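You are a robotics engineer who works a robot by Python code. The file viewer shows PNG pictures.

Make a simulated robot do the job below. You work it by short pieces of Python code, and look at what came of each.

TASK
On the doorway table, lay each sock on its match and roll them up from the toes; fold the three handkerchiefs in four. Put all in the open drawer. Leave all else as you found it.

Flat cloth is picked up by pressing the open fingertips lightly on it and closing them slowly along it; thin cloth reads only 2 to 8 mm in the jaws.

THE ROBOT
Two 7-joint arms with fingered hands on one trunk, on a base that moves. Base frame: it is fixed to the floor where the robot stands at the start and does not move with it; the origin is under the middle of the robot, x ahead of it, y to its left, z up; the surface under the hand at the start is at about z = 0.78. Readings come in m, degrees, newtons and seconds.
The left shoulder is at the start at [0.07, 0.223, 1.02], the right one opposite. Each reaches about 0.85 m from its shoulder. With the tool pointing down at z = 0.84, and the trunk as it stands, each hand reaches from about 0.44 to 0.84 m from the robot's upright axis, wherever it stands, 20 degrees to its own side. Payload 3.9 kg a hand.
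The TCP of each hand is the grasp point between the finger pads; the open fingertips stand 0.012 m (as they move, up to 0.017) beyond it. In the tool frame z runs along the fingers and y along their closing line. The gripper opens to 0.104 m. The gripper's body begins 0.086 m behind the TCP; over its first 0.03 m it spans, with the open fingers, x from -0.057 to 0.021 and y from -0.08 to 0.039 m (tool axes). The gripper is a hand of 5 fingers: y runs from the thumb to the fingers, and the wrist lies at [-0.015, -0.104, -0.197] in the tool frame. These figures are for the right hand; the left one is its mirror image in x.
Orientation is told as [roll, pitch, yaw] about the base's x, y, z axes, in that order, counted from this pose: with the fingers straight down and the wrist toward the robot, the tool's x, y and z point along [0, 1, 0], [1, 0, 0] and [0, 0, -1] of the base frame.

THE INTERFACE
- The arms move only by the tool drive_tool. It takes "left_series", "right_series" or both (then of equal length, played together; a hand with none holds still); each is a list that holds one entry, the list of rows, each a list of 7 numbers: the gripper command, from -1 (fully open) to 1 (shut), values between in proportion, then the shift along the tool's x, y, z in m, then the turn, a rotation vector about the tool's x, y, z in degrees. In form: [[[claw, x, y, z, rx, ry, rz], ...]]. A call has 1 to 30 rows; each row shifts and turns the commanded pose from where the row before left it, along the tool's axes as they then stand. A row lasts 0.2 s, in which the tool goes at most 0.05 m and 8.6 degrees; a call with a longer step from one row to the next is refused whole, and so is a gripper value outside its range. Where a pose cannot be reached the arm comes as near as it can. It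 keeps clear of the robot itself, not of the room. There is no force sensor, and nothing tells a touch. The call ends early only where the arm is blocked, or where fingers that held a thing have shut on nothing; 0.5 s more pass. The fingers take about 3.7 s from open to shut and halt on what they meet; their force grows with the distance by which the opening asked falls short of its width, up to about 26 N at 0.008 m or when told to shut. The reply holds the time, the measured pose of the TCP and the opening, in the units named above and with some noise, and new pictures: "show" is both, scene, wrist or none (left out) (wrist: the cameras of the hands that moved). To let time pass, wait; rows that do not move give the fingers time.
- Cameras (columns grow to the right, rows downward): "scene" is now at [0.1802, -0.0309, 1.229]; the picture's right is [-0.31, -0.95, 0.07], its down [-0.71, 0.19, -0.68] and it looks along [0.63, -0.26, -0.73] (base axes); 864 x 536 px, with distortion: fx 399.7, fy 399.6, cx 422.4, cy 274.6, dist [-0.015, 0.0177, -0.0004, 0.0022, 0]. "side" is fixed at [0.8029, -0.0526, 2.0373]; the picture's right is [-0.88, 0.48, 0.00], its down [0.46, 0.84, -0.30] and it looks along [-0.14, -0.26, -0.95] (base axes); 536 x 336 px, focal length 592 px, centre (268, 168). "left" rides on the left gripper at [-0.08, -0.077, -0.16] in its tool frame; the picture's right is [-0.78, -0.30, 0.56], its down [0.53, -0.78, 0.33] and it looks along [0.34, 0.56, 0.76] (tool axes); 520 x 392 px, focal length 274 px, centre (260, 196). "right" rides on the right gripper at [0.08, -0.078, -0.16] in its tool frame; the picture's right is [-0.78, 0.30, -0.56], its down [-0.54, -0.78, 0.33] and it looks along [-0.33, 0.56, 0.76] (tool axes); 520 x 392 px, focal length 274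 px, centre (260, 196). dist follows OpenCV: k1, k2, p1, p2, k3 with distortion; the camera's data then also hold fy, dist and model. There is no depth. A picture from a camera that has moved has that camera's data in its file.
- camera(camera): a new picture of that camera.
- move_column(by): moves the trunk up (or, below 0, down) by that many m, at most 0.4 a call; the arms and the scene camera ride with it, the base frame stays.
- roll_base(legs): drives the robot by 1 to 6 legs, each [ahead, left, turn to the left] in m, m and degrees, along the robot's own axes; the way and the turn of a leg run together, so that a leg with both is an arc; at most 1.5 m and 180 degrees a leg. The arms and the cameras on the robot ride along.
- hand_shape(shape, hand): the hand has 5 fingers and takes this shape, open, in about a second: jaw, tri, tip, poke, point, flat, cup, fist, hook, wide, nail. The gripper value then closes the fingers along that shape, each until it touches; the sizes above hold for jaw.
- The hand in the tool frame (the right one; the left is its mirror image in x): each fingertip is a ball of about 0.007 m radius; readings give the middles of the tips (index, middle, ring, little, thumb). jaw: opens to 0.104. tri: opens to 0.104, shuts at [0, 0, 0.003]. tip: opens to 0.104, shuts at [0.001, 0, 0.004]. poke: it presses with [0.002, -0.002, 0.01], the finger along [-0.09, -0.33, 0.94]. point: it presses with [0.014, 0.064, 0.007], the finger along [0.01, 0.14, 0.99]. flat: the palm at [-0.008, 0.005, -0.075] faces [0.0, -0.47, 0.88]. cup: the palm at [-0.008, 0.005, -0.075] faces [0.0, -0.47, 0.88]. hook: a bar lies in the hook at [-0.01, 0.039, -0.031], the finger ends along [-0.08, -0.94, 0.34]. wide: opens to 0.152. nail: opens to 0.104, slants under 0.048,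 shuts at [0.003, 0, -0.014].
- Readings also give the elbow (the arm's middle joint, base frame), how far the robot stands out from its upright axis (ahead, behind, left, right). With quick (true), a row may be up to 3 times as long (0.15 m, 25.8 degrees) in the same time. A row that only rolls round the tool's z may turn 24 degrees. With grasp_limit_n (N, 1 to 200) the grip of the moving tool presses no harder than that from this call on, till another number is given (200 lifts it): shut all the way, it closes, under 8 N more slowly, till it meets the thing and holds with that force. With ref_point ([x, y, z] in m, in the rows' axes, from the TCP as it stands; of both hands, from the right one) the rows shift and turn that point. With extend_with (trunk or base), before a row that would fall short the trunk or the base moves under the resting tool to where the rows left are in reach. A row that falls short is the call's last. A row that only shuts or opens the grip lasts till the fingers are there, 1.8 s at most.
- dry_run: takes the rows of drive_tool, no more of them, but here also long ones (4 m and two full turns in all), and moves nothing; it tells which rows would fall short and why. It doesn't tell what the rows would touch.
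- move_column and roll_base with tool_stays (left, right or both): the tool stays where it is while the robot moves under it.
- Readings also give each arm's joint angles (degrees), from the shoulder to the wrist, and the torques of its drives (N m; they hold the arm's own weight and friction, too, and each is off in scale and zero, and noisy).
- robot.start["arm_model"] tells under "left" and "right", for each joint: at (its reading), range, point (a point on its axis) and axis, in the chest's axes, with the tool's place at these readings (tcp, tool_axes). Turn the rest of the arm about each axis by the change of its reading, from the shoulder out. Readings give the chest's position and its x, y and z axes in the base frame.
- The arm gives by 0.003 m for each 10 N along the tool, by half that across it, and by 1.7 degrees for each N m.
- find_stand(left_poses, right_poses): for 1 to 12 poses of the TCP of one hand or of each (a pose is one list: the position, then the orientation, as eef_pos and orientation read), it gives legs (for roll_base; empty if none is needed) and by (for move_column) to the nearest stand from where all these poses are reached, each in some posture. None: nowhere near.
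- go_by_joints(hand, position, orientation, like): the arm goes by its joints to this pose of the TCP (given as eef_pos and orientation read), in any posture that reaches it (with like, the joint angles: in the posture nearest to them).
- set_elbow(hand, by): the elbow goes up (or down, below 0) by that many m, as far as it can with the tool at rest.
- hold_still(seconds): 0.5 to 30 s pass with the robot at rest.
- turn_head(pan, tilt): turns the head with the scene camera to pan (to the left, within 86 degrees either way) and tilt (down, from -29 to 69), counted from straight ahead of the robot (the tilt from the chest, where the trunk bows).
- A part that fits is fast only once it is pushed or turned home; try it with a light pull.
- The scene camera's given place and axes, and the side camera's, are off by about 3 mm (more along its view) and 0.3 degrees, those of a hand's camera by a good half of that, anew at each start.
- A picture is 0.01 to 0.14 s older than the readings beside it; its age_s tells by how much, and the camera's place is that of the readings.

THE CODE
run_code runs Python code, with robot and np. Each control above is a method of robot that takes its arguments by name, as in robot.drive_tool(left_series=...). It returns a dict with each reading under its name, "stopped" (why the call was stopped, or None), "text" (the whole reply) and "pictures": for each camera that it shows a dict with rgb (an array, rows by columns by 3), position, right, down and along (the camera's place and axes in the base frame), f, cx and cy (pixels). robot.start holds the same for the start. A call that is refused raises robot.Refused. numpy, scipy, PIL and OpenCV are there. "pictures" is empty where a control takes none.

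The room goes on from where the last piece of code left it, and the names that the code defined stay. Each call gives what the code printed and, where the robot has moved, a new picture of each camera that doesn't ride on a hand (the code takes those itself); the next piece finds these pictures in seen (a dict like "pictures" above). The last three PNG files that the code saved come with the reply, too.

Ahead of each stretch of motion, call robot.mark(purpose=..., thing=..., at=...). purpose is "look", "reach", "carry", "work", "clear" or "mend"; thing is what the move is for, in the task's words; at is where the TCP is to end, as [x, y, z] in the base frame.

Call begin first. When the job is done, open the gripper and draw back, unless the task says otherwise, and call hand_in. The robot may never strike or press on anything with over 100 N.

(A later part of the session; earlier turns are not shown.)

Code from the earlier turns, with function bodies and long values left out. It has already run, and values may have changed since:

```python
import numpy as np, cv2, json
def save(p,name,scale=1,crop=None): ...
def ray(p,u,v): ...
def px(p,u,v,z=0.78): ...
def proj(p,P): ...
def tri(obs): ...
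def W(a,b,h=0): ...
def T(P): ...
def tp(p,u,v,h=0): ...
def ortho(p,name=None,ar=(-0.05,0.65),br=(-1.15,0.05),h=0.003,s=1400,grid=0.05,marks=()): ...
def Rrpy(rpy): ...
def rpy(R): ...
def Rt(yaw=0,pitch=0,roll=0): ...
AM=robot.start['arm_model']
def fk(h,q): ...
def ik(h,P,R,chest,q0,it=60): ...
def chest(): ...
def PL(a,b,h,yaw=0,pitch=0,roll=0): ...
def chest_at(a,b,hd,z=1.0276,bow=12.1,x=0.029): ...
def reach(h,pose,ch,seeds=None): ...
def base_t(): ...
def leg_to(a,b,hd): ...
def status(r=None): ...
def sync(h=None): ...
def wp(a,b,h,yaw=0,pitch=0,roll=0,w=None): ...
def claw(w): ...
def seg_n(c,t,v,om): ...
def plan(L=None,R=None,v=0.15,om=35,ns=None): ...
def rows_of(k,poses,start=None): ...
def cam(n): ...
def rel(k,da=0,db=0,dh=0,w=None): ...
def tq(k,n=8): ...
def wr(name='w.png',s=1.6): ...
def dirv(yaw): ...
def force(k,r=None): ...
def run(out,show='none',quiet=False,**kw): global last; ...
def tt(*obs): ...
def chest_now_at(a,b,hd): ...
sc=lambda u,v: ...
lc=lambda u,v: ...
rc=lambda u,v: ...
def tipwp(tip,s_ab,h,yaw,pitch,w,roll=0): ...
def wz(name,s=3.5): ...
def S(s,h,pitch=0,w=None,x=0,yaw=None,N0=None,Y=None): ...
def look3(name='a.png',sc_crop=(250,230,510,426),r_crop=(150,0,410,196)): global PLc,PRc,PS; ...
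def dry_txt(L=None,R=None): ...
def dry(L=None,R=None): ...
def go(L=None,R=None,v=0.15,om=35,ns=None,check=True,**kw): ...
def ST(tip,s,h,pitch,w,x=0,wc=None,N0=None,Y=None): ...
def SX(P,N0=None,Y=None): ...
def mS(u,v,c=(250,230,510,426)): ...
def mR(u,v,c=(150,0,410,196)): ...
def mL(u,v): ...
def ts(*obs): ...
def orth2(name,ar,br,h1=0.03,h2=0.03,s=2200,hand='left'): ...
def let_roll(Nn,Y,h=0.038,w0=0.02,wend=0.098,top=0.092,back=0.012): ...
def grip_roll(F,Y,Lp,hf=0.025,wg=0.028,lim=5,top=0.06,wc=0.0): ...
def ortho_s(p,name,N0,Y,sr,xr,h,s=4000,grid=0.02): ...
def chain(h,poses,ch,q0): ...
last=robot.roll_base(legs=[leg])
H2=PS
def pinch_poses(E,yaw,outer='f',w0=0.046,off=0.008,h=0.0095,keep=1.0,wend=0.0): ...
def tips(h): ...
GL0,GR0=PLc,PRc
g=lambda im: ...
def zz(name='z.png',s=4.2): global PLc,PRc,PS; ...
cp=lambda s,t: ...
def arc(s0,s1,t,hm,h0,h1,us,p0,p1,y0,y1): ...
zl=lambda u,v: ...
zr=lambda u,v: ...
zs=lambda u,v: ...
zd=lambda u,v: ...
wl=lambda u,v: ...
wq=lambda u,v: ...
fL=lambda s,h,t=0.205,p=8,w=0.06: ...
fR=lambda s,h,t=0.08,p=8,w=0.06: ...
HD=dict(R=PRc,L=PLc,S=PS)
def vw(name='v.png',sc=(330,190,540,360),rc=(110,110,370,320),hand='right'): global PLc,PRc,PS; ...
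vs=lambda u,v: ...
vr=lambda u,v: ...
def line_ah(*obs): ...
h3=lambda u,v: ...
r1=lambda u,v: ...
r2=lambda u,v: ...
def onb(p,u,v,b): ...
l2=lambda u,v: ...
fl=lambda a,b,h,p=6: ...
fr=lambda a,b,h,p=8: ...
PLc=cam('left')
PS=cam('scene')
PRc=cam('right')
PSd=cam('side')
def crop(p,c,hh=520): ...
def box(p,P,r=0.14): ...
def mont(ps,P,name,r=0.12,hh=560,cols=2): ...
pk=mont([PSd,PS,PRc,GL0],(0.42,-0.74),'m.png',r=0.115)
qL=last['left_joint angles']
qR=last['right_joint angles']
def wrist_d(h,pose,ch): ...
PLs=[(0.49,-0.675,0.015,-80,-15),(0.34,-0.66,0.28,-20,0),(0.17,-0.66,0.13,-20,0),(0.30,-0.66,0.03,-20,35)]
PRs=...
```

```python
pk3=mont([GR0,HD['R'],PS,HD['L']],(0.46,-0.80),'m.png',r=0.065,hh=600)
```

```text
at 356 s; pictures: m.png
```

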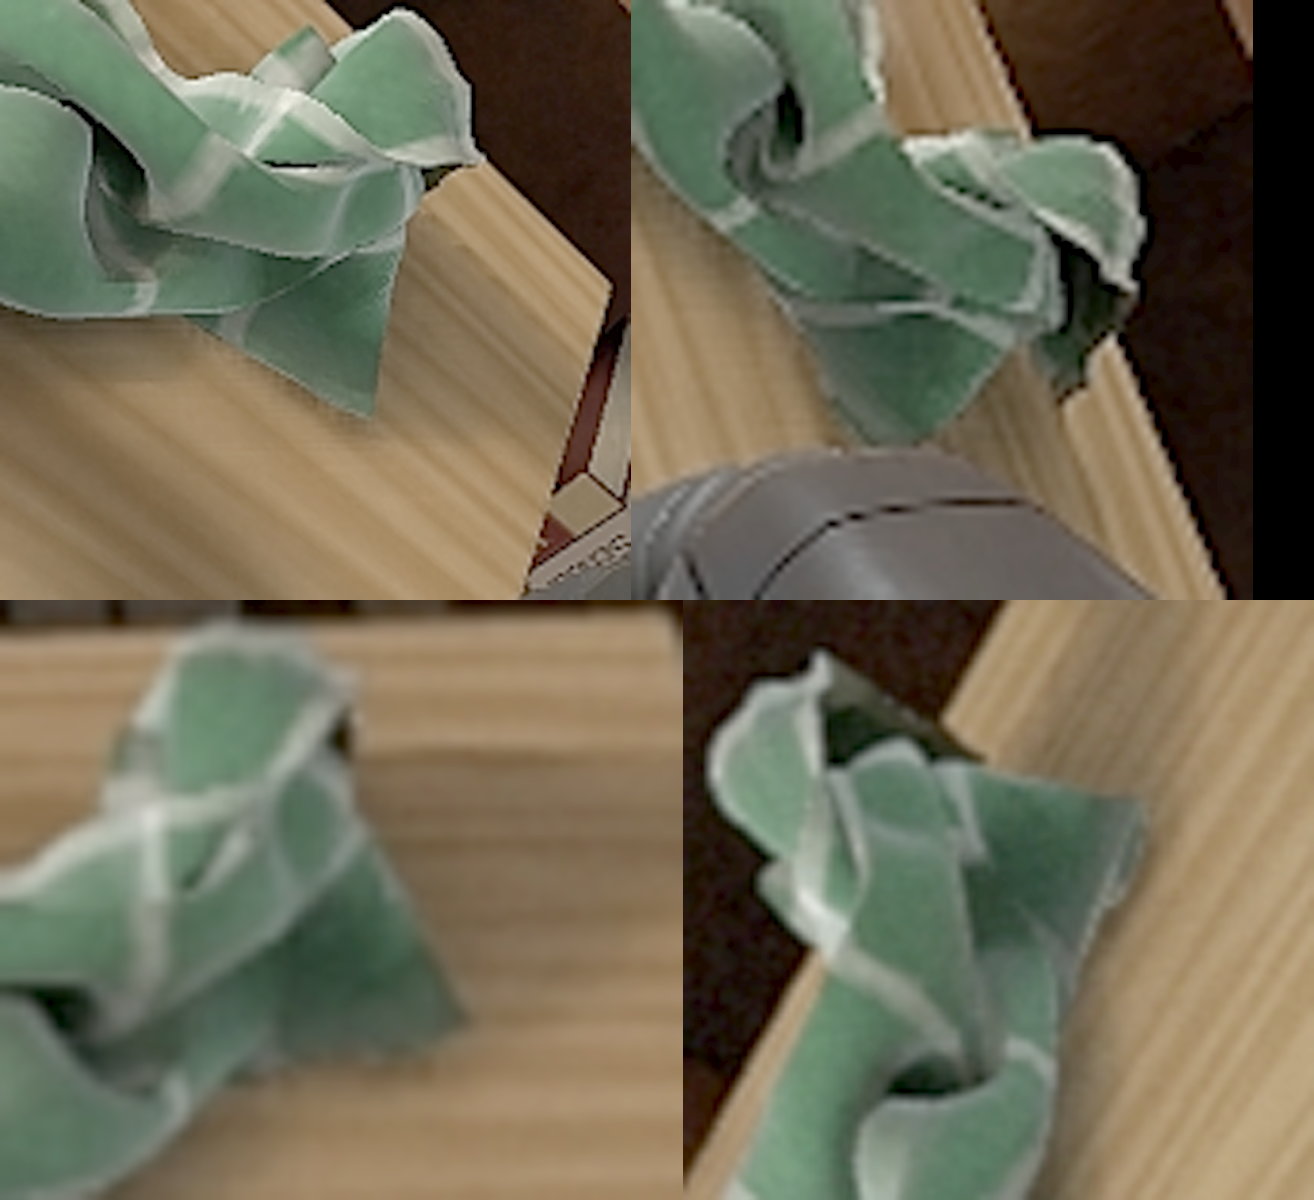

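```python
Rw=[tipwp('f',(0.29,-0.76),0.075,22,2,0.075),tipwp('f',(0.331,-0.694),0.038,10,4,0.09)]
Lw=[wp(0.12,-0.53,0.09,-60,-10,0,0.06),wp(0.15,-0.42,0.11,-45,0,0,0.07)]
fut=[tipwp('f',(0.34,-0.694),0.0062,10,4,0.09),tipwp('f',(0.2,-0.63),0.0062,25,4,0.08),tipwp('f',(0.06,-0.60),0.0062,40,4,0.07),tipwp('f',(0.0,-0.60),0.008,40,-42,0.05)]
print(dry_txt(R=Rw+fut))
robot.mark(purpose="reach",thing="green handkerchief",at=list(map(float,fut[0][0])))
go(L=Lw,R=Rw,v=[0.16,0.1])
vw(sc=(320,110,480,240),rc=(130,120,330,300)); print(np.round(tips('right'),3))
save(g(ortho(PRc,None,ar=(0.26,0.42),br=(-0.78,-0.62),s=4500,h=0.003,grid=0.02,marks=tips('right'))),'o.png')
```

```text
right hand would fall short: row 4, 5, 6 (row 4: the arm would meet the other arm; short by 0.013 m and 1.0 degrees; another posture of the arm reaches the last pose; with extend_with the robot looks for a place from which the rows are in reach)
right fingertips at the last pose, as now bent (base frame): [[0.324, -0.517, 0.788], [0.331, -0.533, 0.788], [0.335, -0.548, 0.792], [0.335, -0.566, 0.802], [0.282, -0.541, 0.745]]
t 359.5 left abh [ 0.151  -0.4192  0.1085] err mm [ 1.   0.8 -1.5] deg 0.3 w 0.0704 tq [14.59, -0.19, 8.65, 1.4, 0.1, 0.84, 0.03]
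t 359.5 right abh [ 0.2801 -0.7037  0.0455] err mm [-0.1 -0.7  0.1] deg 0.2 w 0.0896 tq [18.07, -0.78, 5.33, 2.82, -0.28, 0.57, 0.05]
[[ 0.33  -0.689  0.038]
 [ 0.333 -0.706  0.038]
 [ 0.336 -0.722  0.042]
 [ 0.34  -0.736  0.058]
 [ 0.229 -0.713  0.047]]
at 359 s; pictures: scene, side, v.png, o.png
```

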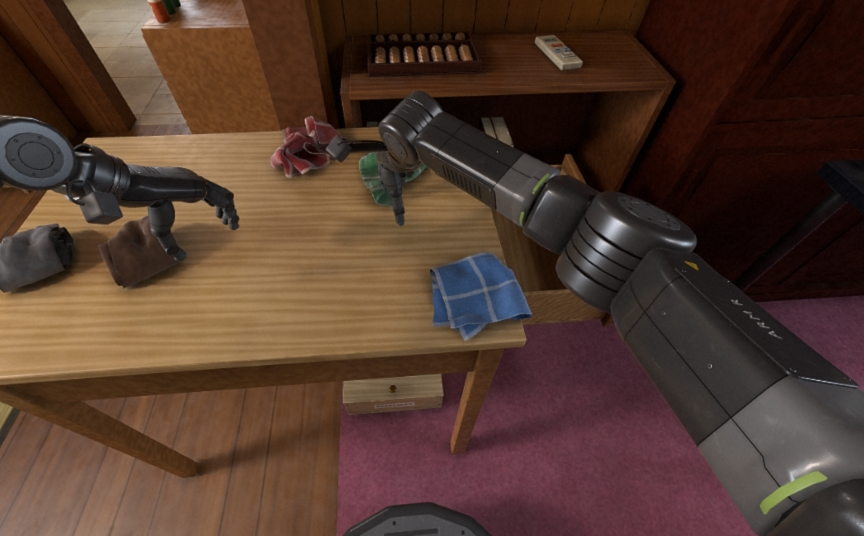

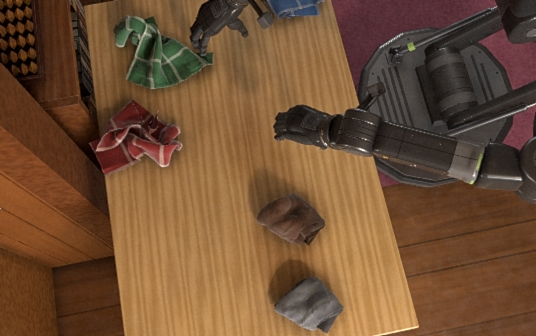

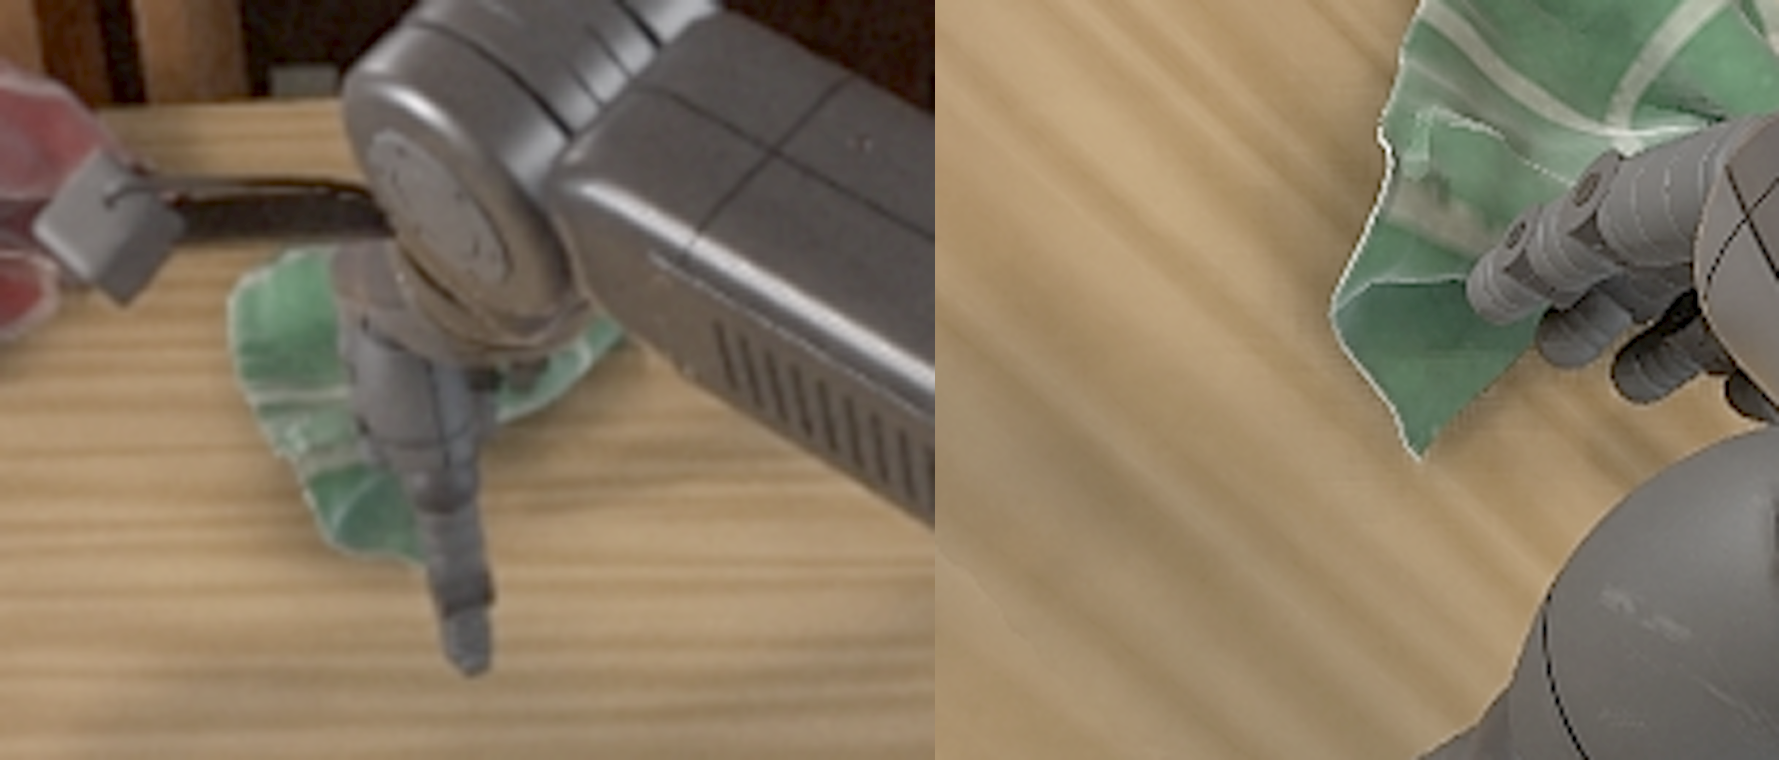

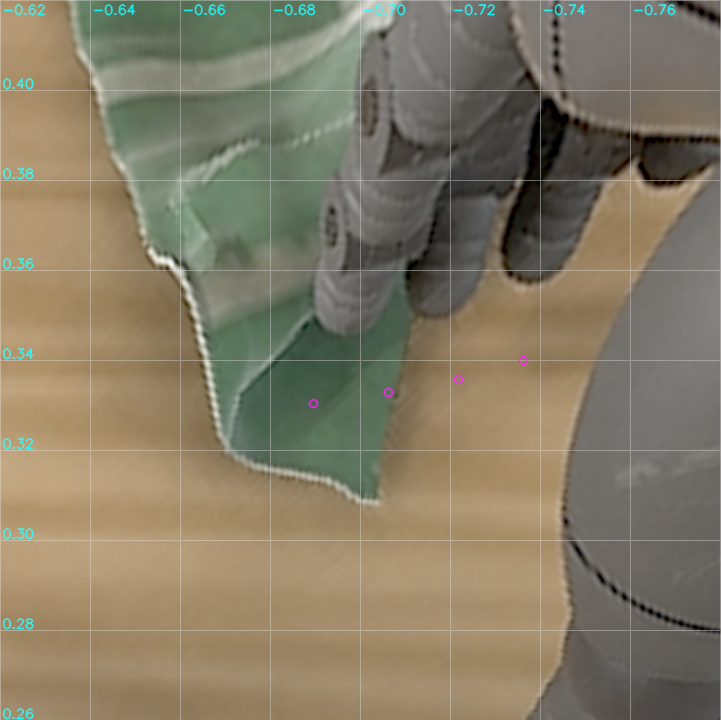

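```python
Rw=[tipwp('f',(0.327,-0.701),0.021,10,4,0.09),tipwp('f',(0.337,-0.701),0.0125,10,4,0.09),tipwp('f',(0.337,-0.701),0.0058,10,4,0.09),None,tipwp('f',(0.30,-0.69),0.0058,12,4,0.09),tipwp('f',(0.19,-0.635),0.0058,25,4,0.09)]
robot.mark(purpose="work",thing="green handkerchief",at=list(map(float,Rw[-1][0])))
go(R=Rw,v=[0.06,0.04,0.02,0.05,0.05,0.09],ns=[0,0,2,1,0,0])
vw(sc=(300,130,520,300),rc=(60,0,400,300)); print(np.round(tips('right'),3)); PSd=cam('side')
save(g(ortho(PSd,None,ar=(0.05,0.55),br=(-0.88,-0.42),s=2000,h=0.01,grid=0.05,marks=tips('right'))),'o.png')
```

```text
t 363.5 right abh [ 0.1443 -0.6572  0.0151] err mm [ 1.1 -0.4  1.9] deg 0.8 w 0.09 tq [12.92, -1.02, 5.74, 2.47, 0.25, 0.13, 0.05]
[[ 0.19  -0.631  0.009]
 [ 0.196 -0.646  0.009]
 [ 0.203 -0.661  0.013]
 [ 0.21  -0.674  0.028]
 [ 0.097 -0.68   0.015]]
at 364 s; pictures: scene, side, v.png, o.png
```

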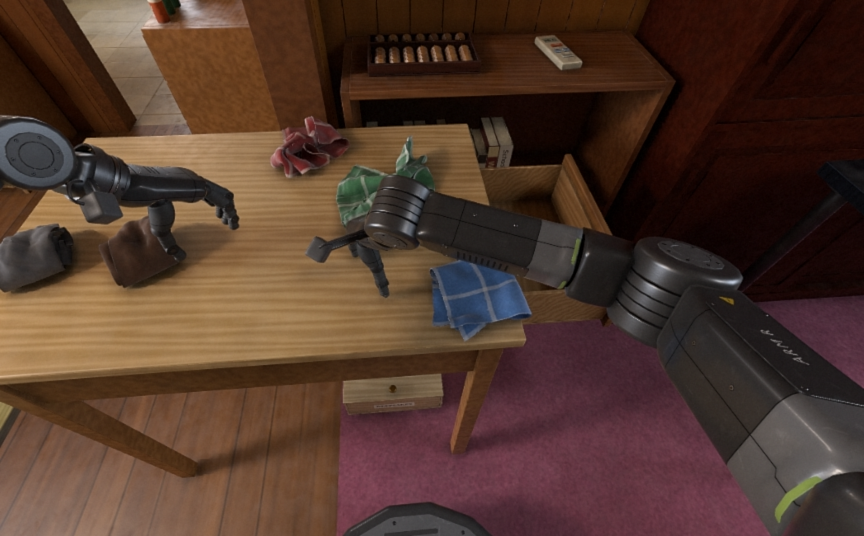

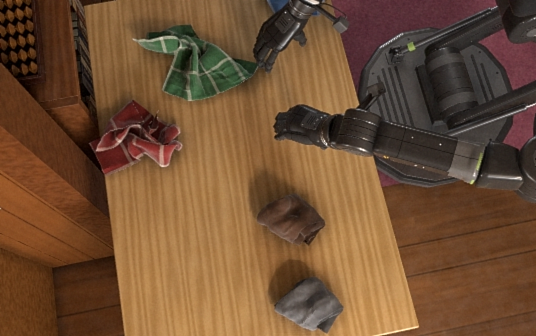

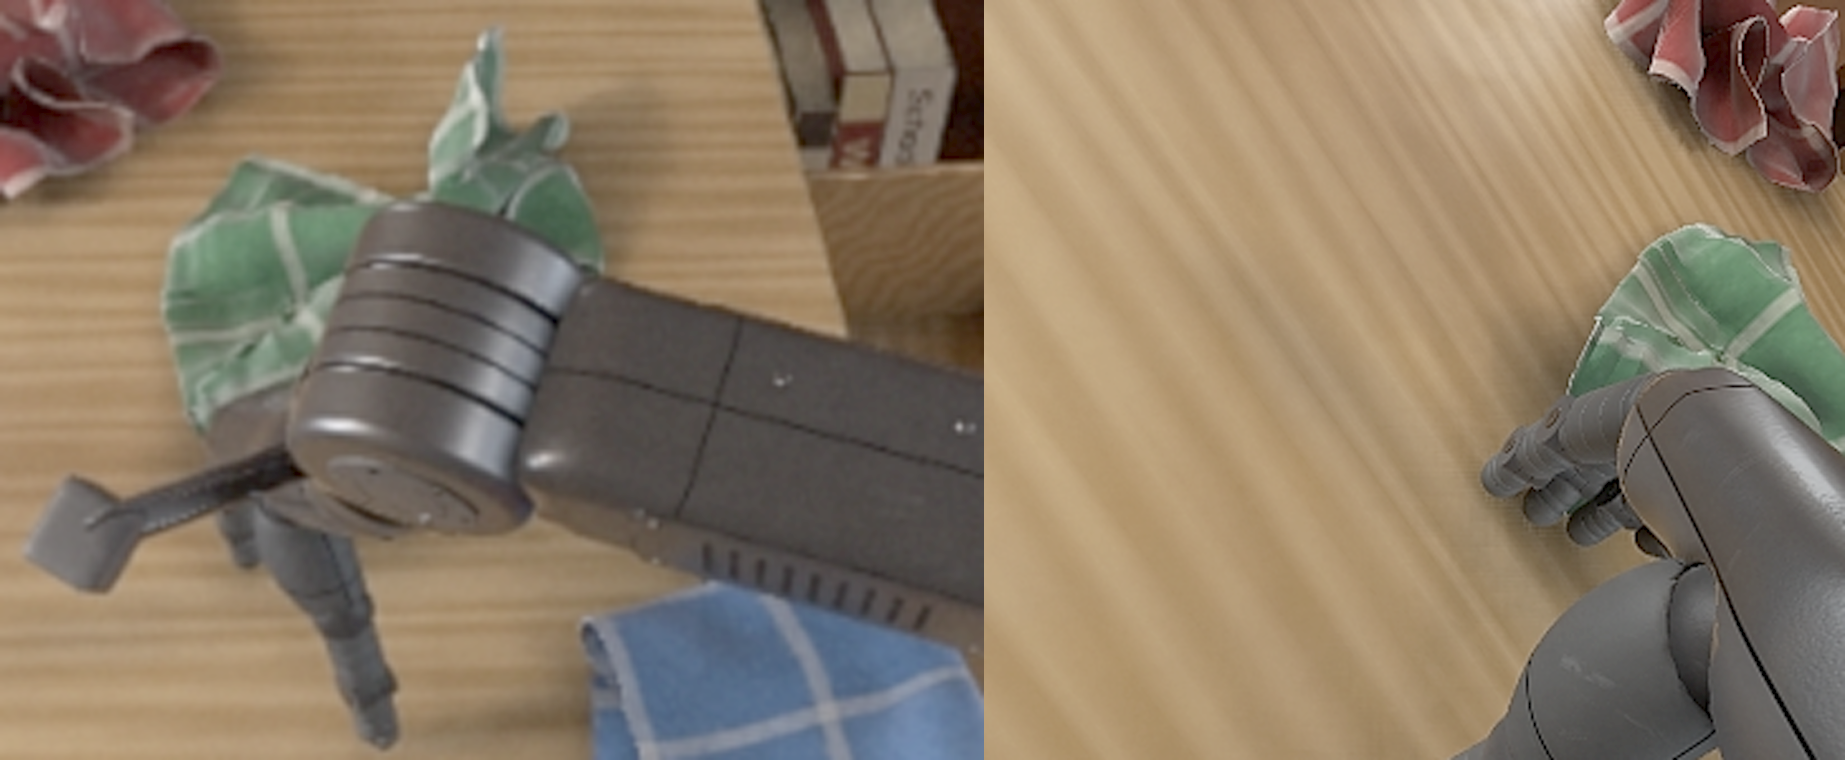

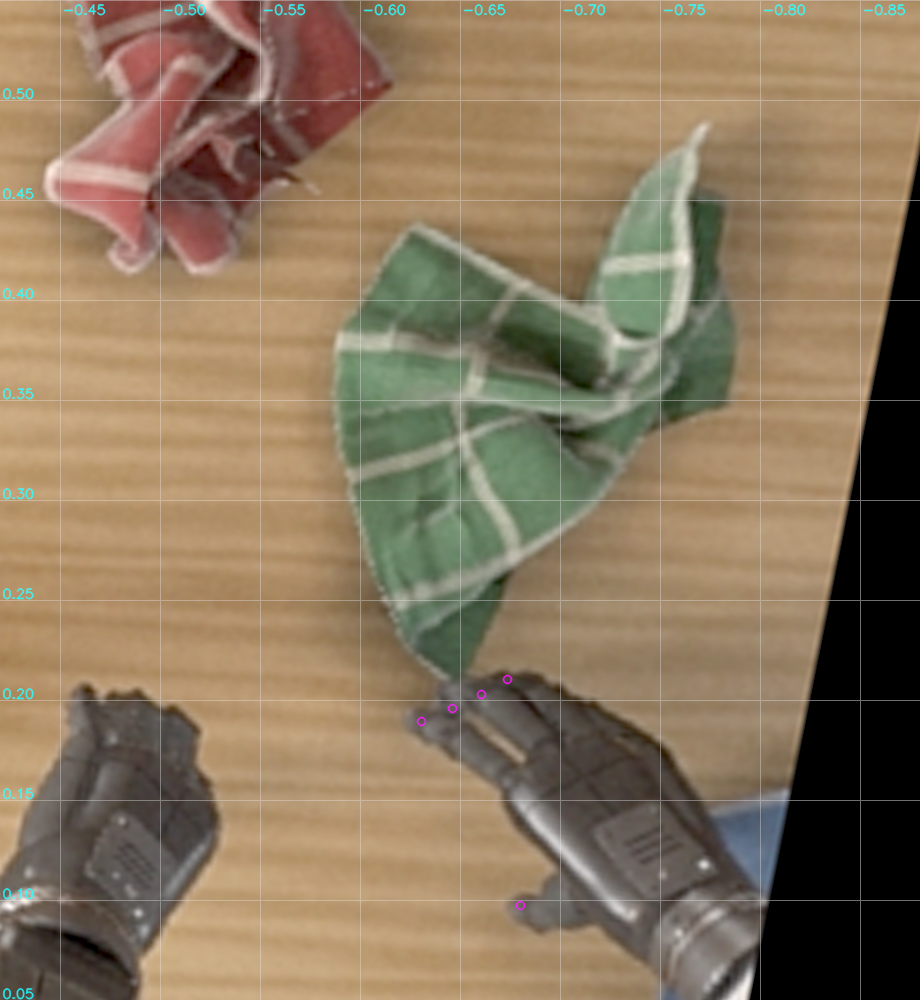

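```python
pk3=mont([PSd,PS,PLc,PRc],(0.41,-0.74),'m.png',r=0.09,hh=600)
save(g(PLc['rgb']),'l.png',2)
```

```text
at 364 s; pictures: m.png, l.png
```

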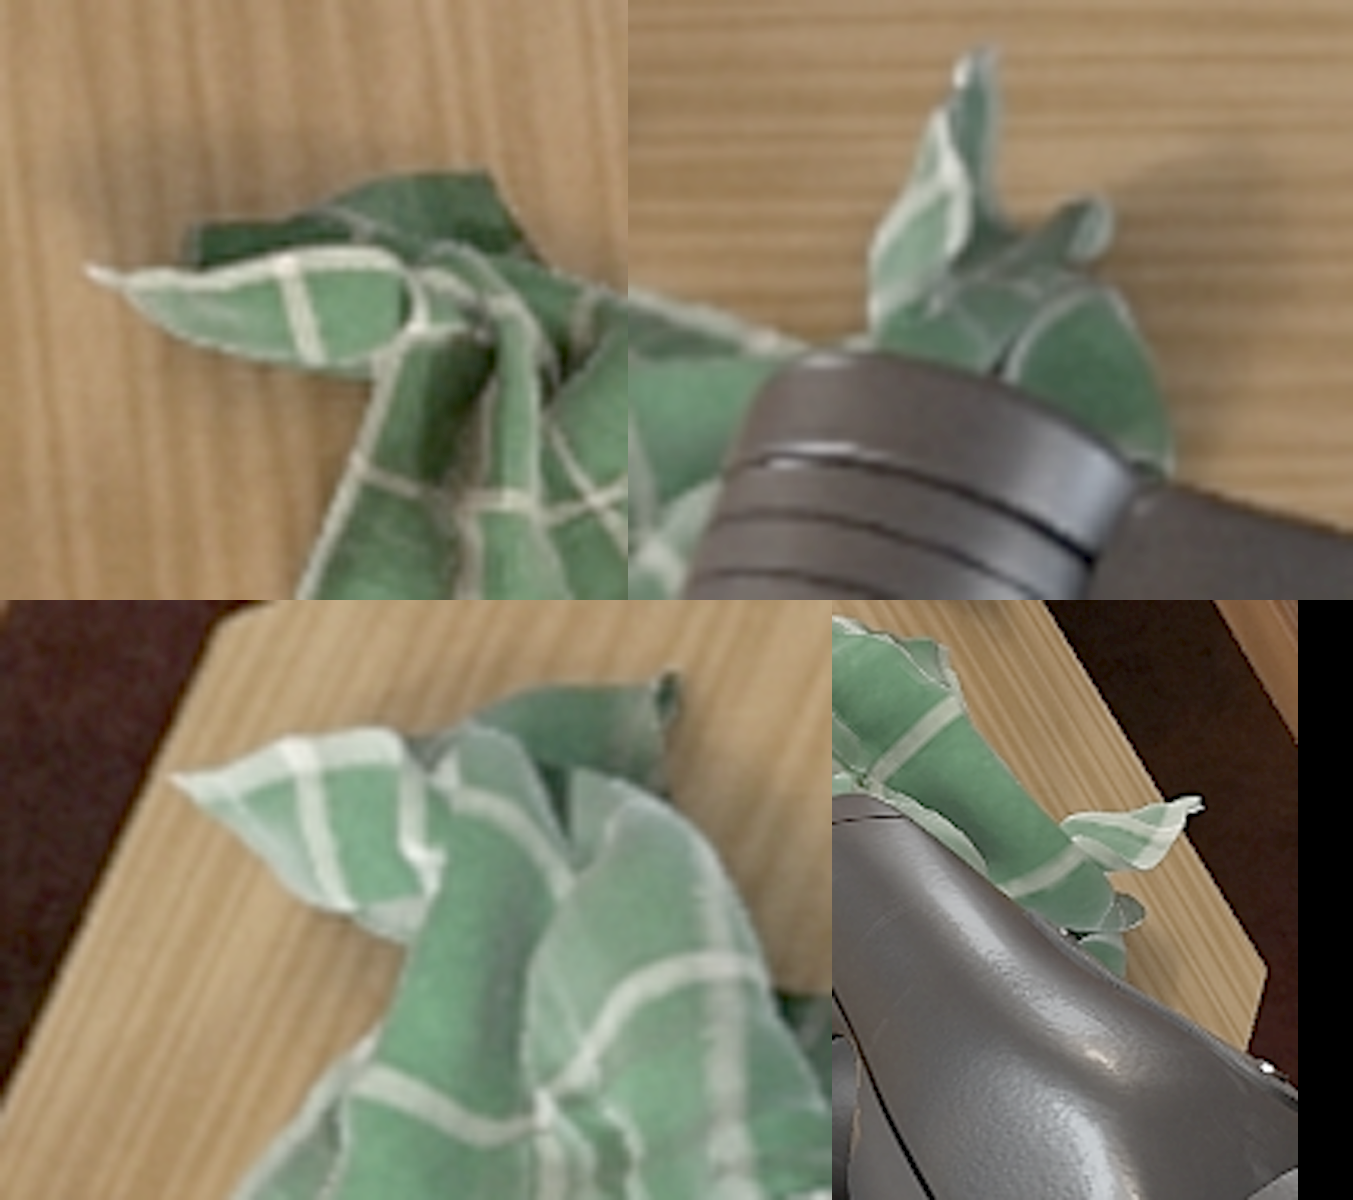

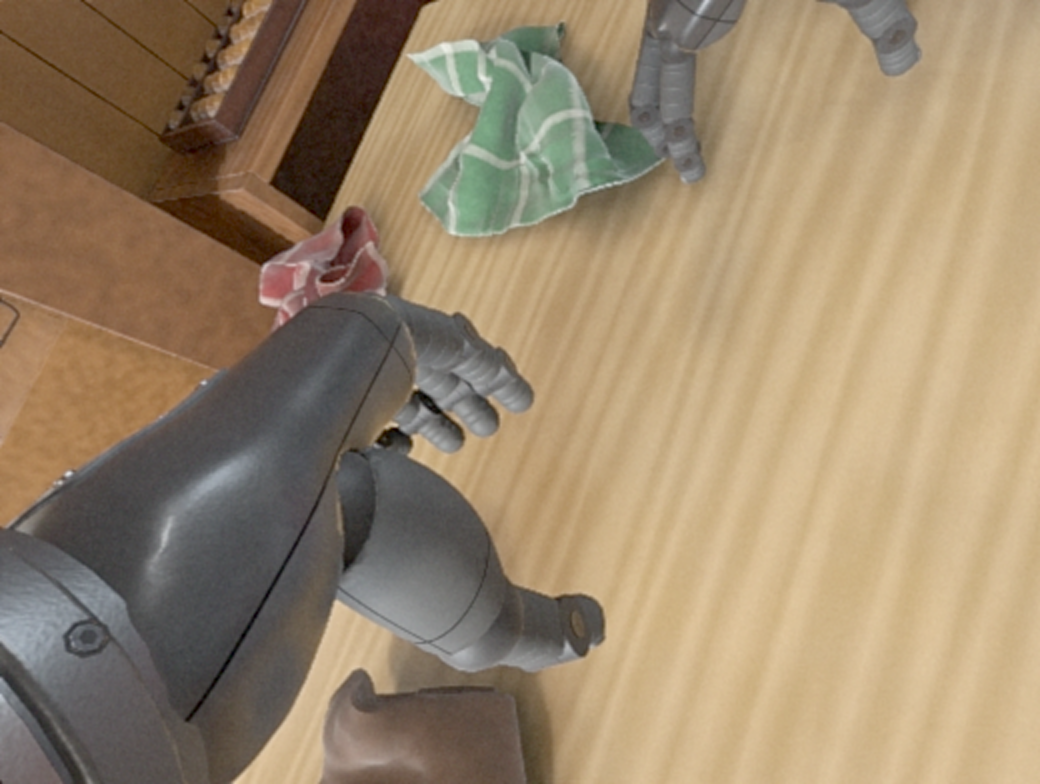

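```python
print('tip'); A_=tt(pk3(88,268),pk3(980,48),pk3(172,778),pk3(1200,800))
print('line top'); tt(pk3(285,258),pk3(297,745),pk3(945,170)); tt(pk3(285,258),pk3(297,745))
print('line low'); tt(pk3(318,362),pk3(338,908))
print('border bend'); tt(pk3(400,258),pk3(398,735))
print('border line2'); tt(pk3(420,330),pk3(420,858))
print('G2'); tt(pk3(487,172),pk3(672,675))
print('G3'); tt((PLc,420/2,197/2),(PS,300+247/4.47,130+158/4.47))
print('G1',tp(PLc,665/2,158/2,0.003))
```

```text
tip
[ 0.4816 -0.7474  0.0515] [0.4 1.1 2.2 2.5]
line top
[ 0.4157 -0.734   0.0596] [0.9 1.5 0.8]
[ 0.4162 -0.7351  0.0586] [1. 1.]
line low
[ 0.4135 -0.7103  0.0311] [0.6 0.6]
border bend
[ 0.3788 -0.7291  0.0566] [1.3 1.3]
border line2
[ 0.3777 -0.7112  0.0384] [0.6 0.6]
G2
[ 0.3466 -0.783   0.0122] [1.3 1.3]
G3
[ 0.4359 -0.6254  0.0139] [2. 2.]
G1 [ 0.2141 -0.6469  0.003 ]
at 364 s; pictures: none, as the robot has not moved
```

```python
robot.mark(purpose="reach",thing="green handkerchief",at=list(map(float,W(0.458,-0.742,0.05))))
go(R=[rel('right',0,0,0.03,0.085),wp(0.19,-0.86,0.125,52,-15,0,0.05)],v=[0.1,0.18])
last=robot.roll_base(legs=[leg_to(-0.245,-0.68,12)]); print(last['stopped']); sync(); status(); print(base_t())
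Rw=[wp(0.445,-0.765,0.095,76,-25,0,0.045)]
print(dry_txt(R=Rw+[wp(0.46,-0.738,0.048,76,-25,0,0.045)]))
go(R=Rw,v=0.12)
PS=cam('scene'); PRc=cam('right'); PSd=cam('side'); PLc=cam('left')
save(g(PRc['rgb']),'r.png',3); print(np.round(tips('right'),3))
```

```text
t 366.0 right abh [ 0.1899 -0.861   0.1253] err mm [-0.1 -1.   0.3] deg 0.2 w 0.0472 tq [14.68, 2.12, 7.94, 2.24, 0.26, 0.79, 0.09]
None
t 367.9 stopped None
left abh [ 0.2366 -0.3006  0.1077] rpy [ -0.3  -0.1 -33.5] w 0.0704 q [94.4, 60.1, -97.9, 90.5, 102.3, -46.6, -20.3] tq [15.44, 0.44, 8.76, 1.34, 0.06, 0.82, 0.03]
right abh [ 0.3626 -0.7245  0.1241] rpy [  0.  -15.   63.4] w 0.0496 q [68.7, 47.9, -62.8, 89.2, 89.7, -47.3, -21.5] tq [14.63, 3.22, 7.97, 1.99, 0.28, 0.93, 0.11]
[-0.23983457 -0.68261306 11.5       ]
every row is in reach
right fingertips at the last pose, as now bent (base frame): [[0.734, -0.762, 0.839], [0.749, -0.771, 0.839], [0.762, -0.78, 0.843], [0.773, -0.791, 0.855], [0.708, -0.816, 0.812]]
t 369.2 right abh [ 0.4445 -0.7642  0.0954] err mm [-0.5  0.8  0.4] deg 0.3 w 0.0456 tq [17.08, 3.11, 5.49, 3.64, 0.95, 0.36, 0.09]
[[ 0.446 -0.735  0.104]
 [ 0.462 -0.738  0.104]
 [ 0.477 -0.745  0.108]
 [ 0.491 -0.75   0.12 ]
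 [ 0.438 -0.791  0.079]]
at 369 s; pictures: scene, side, r.png
```

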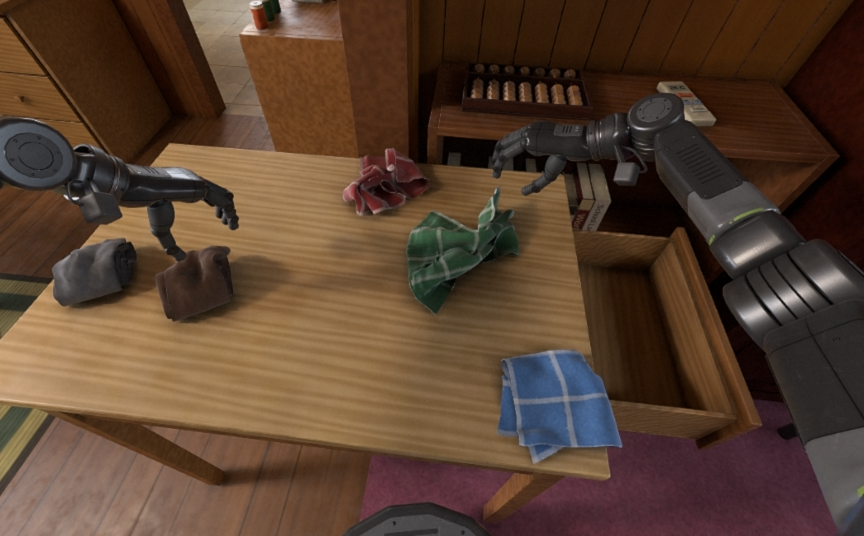

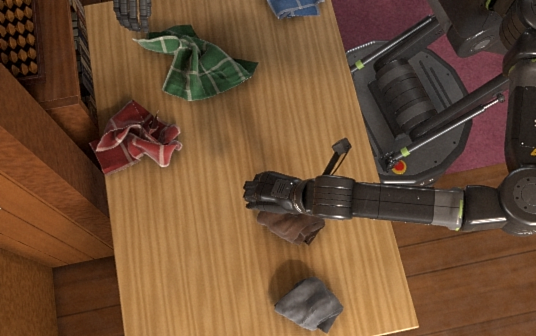

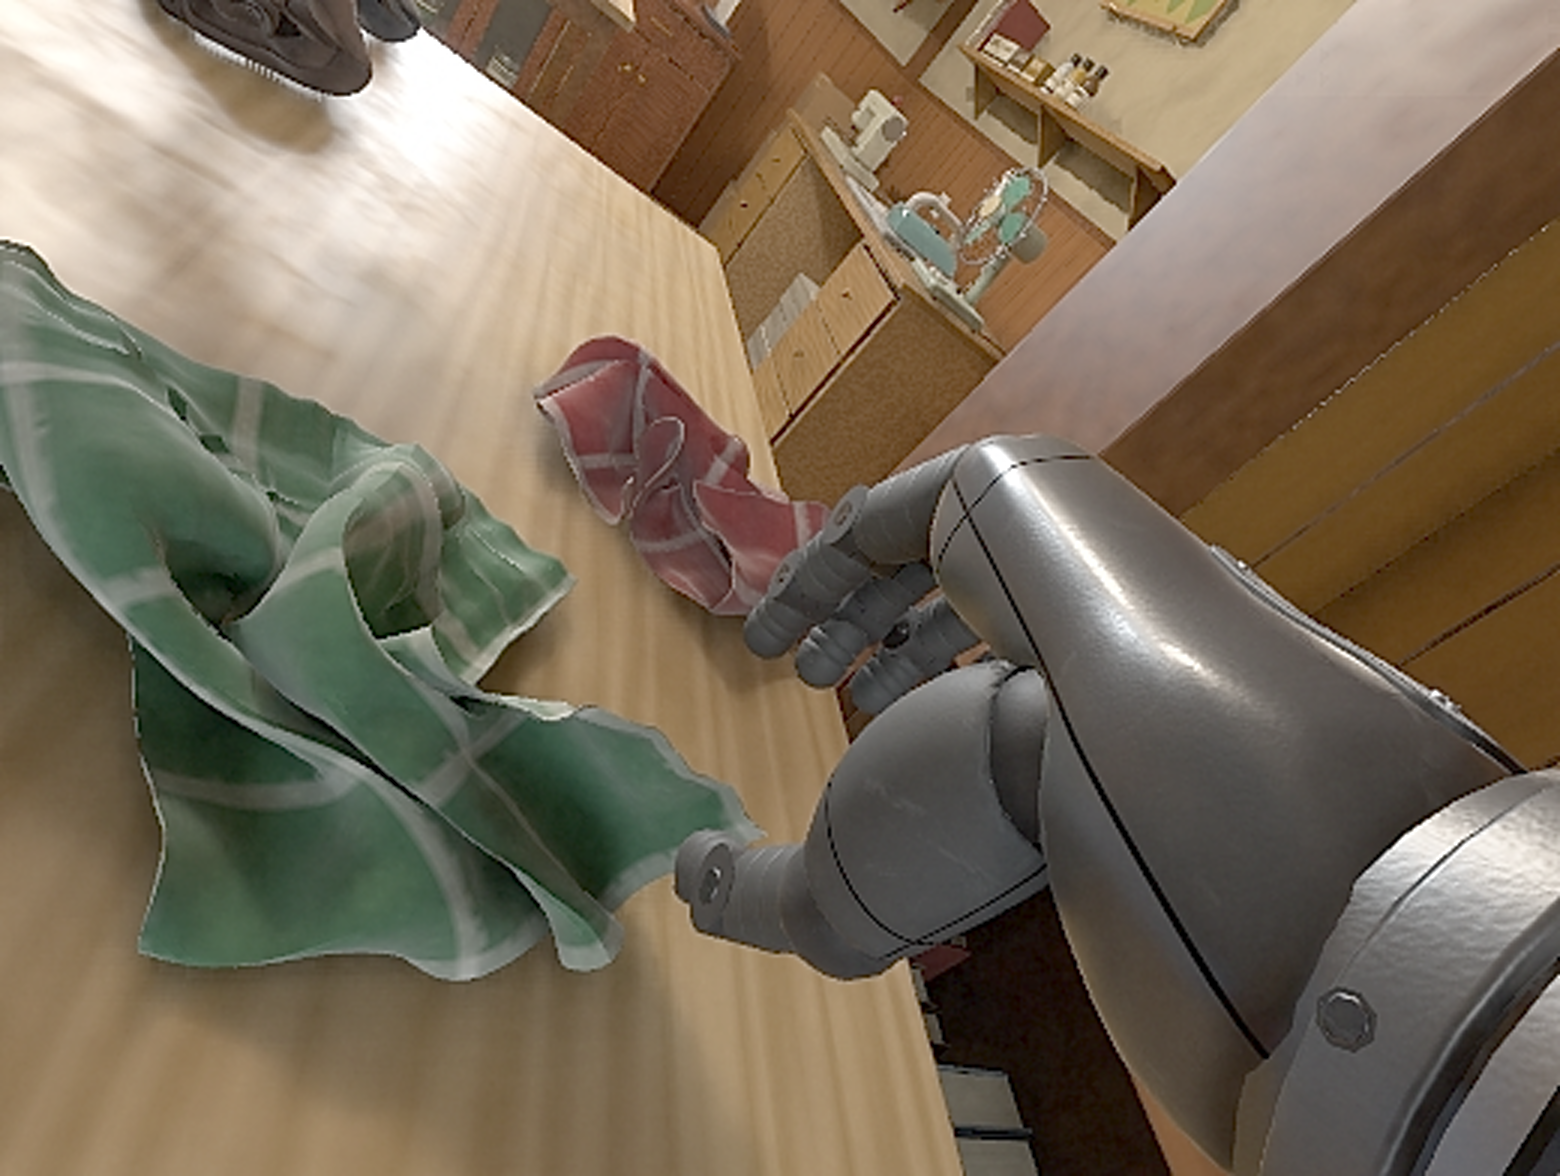

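```python
pk3=mont([PSd,PS],(0.44,-0.74),'m.png',r=0.06,hh=700)
A_=tt((PRc,762/3,836/3),pk3(0,0) if False else (PSd,*proj(PSd,W(0.4816,-0.7474,0.0515))))
for u,v in [(655,730),(590,710),(675,850),(610,915),(660,790)]:
    print((u,v),[tuple(onb(PRc,u/3,v/3,b)) for b in (-0.735,-0.745,-0.755)])
```

```text
[ 0.484  -0.7514  0.0474] [2. 2.]
(655, 730) [(np.float64(0.4429), np.float64(-0.735), np.float64(0.0573)), (np.float64(0.4354), np.float64(-0.745), np.float64(0.0678)), (np.float64(0.4279), np.float64(-0.755), np.float64(0.0782))]
(590, 710) [(np.float64(0.4229), np.float64(-0.735), np.float64(0.0563)), (np.float64(0.4168), np.float64(-0.745), np.float64(0.0669)), (np.float64(0.4107), np.float64(-0.755), np.float64(0.0774))]
(675, 850) [(np.float64(0.4843), np.float64(-0.735), np.float64(0.0068)), (np.float64(0.4739), np.float64(-0.745), np.float64(0.0208)), (np.float64(0.4636), np.float64(-0.755), np.float64(0.0348))]
(610, 915) [(np.float64(0.488), np.float64(-0.735), np.float64(-0.0399)), (np.float64(0.4774), np.float64(-0.745), np.float64(-0.0227)), (np.float64(0.4668), np.float64(-0.755), np.float64(-0.0054))]
(660, 790) [(np.float64(0.4604), np.float64(-0.735), np.float64(0.0336)), (np.float64(0.4517), np.float64(-0.745), np.float64(0.0457)), (np.float64(0.443), np.float64(-0.755), np.float64(0.0579))]
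at 369 s; pictures: m.png
```

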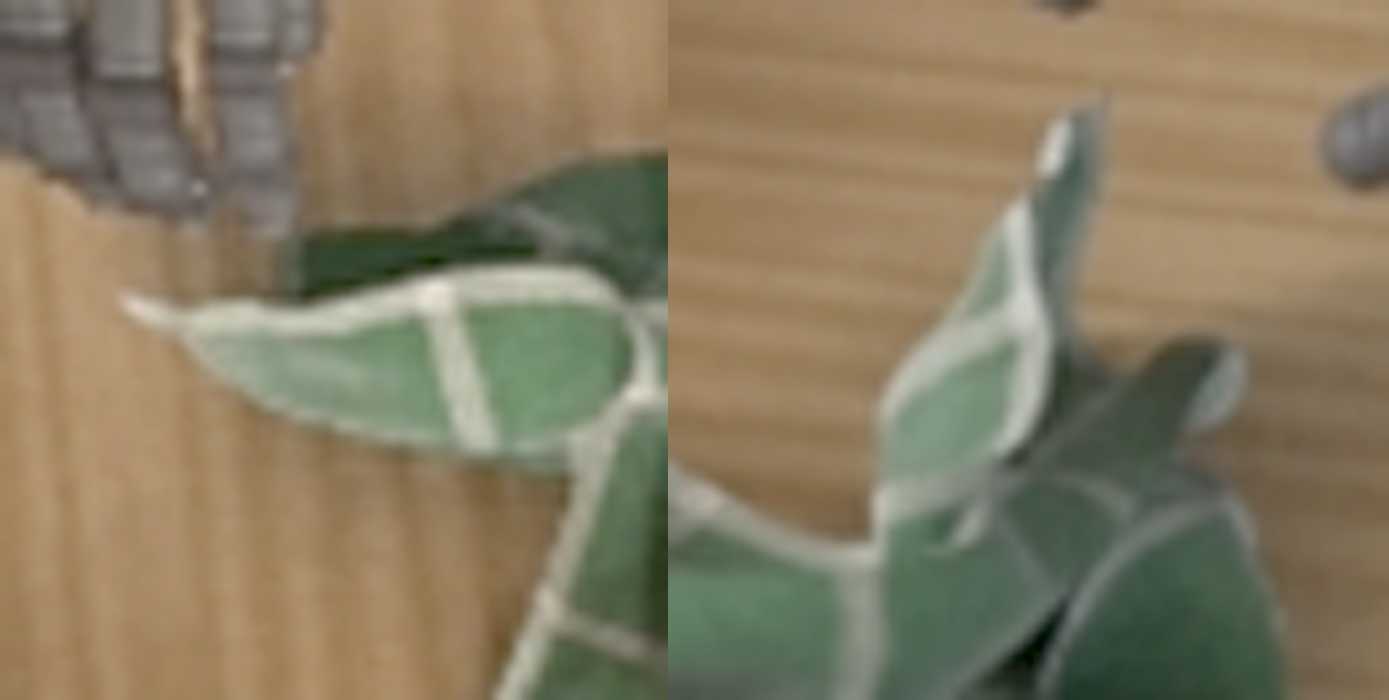

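```python
Rw=[wp(0.456,-0.744,0.068,72,-17,0,0.042),wp(0.457,-0.739,0.038,70,-12,0,0.036),wp(0.457,-0.739,0.038,70,-12,0,0.0),None]
go(R=Rw,v=[0.08,0.06,0.05,0.05],ns=[0,0,7,2],grasp_limit_n=15)
vw(sc=(400,130,600,300),rc=(110,130,340,330)); print(last['right_fingertips'])
```

```text
t 375.9 right abh [ 0.4564 -0.7394  0.0388] err mm [-0.6 -0.4  0.8] deg 0.3 w 0.0 tq [17.62, 1.76, 5.01, 2.7, 0.83, 0.43, 0.09]
[[0.0055, 0.0059, 0.004], [-0.0111, 0.0031, 0.0037], [-0.0277, 0.0004, 0.0011], [-0.0418, 0.0018, -0.0118], [0.0, -0.0041, 0.0017]]
at 376 s; pictures: scene, side, v.png
```

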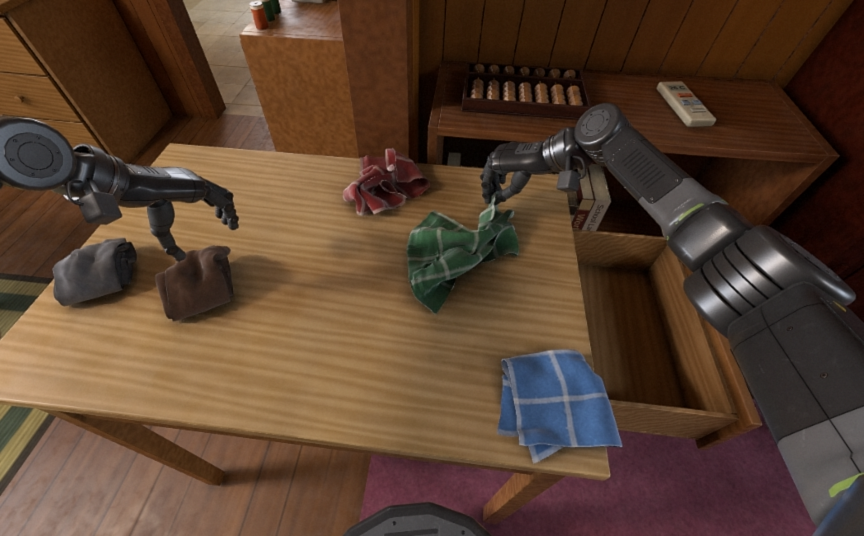

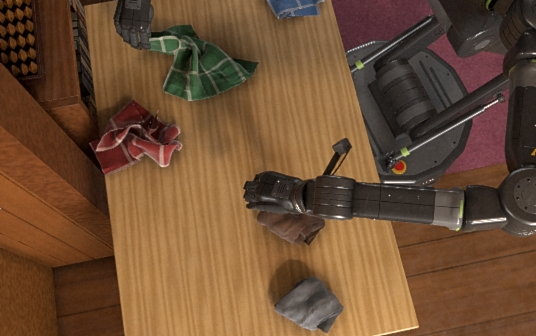

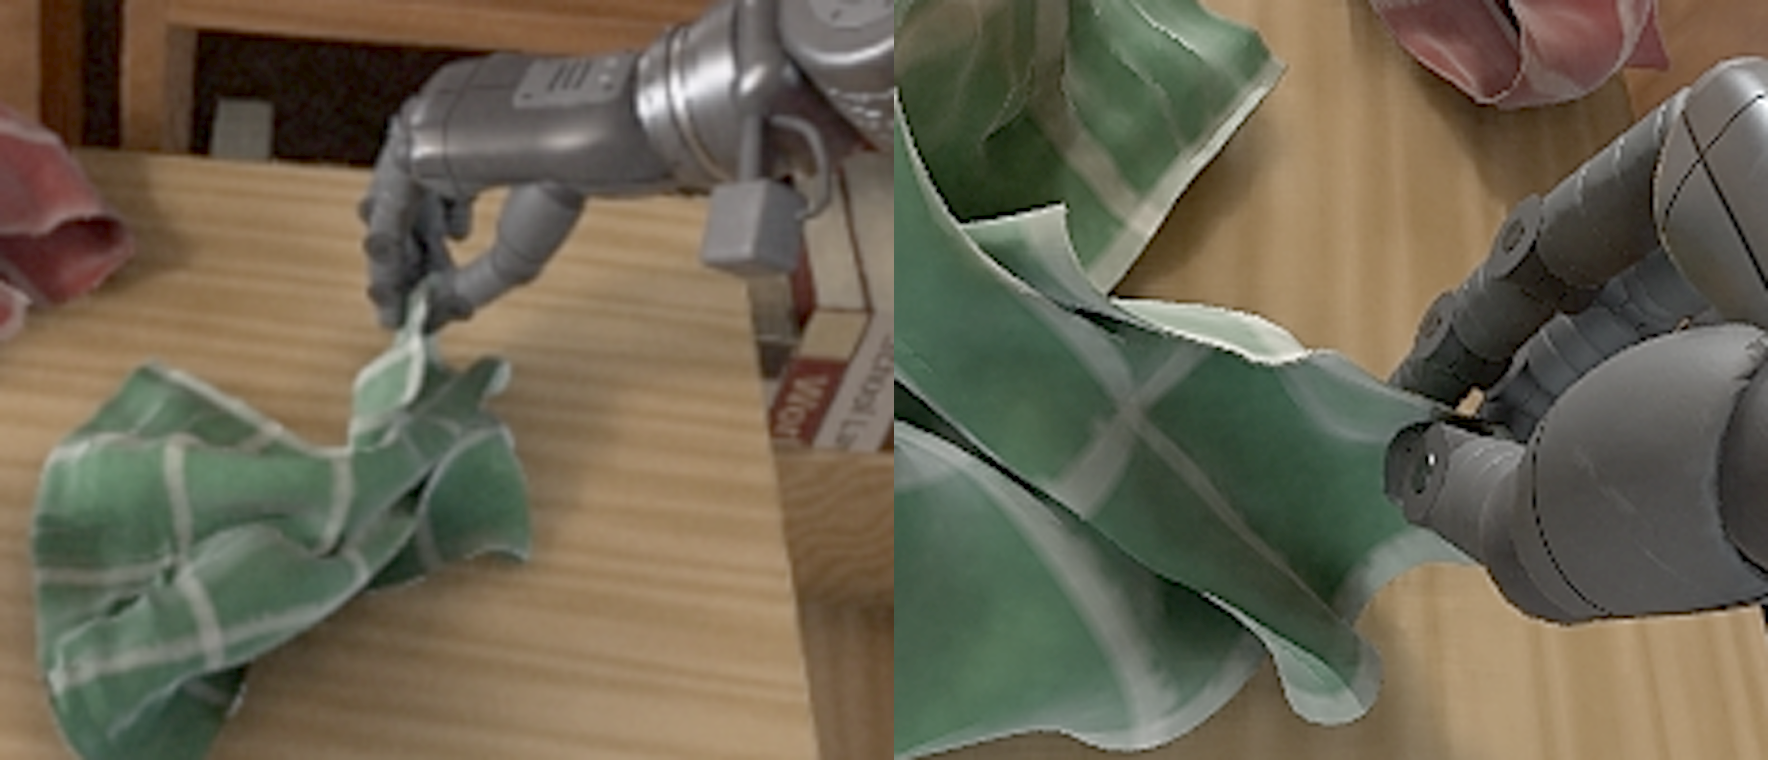

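```python
Rw=[wp(0.445,-0.75,0.09,66,-12,0,0.0),wp(0.38,-0.79,0.2,50,-12,0,0.0),wp(0.30,-0.80,0.29,35,-12,0,0.0)]
robot.mark(purpose="work",thing="green handkerchief",at=list(map(float,Rw[-1][0])))
try: go(R=Rw,v=[0.07,0.13,0.13])
except RuntimeError as e: print(e)
PS=cam('scene'); PRc=cam('right'); PSd=cam('side'); PLc=cam('left'); status()
wr('w.png',1.7); save(g(PS['rgb']),'s.png',4,(380,20,680,340))
```

```text
t 380.2 right abh [ 0.2986 -0.8001  0.2913] err mm [-1.4 -0.1  1.3] deg 0.2 w 0.0 tq [11.38, 0.12, 7.51, -0.84, -0.34, 0.73, 0.09]
t 380.2 stopped None
left abh [ 0.2359 -0.3008  0.1083] rpy [ -0.2  -0.2 -33.5] w 0.0704 q [94.3, 60.0, -97.9, 90.4, 102.3, -46.5, -20.4] tq [14.9, 0.02, 8.73, 1.08, 0.14, 0.8, -0.02]
right abh [ 0.2986 -0.8001  0.2913] rpy [ -0.1 -12.1  35.2] w 0.0 q [88.4, 62.6, -60.7, 115.0, 74.3, -69.6, 29.2] tq [11.38, 0.12, 7.51, -0.84, -0.34, 0.73, 0.09]
at 380 s; pictures: scene, side, w.png, s.png
```

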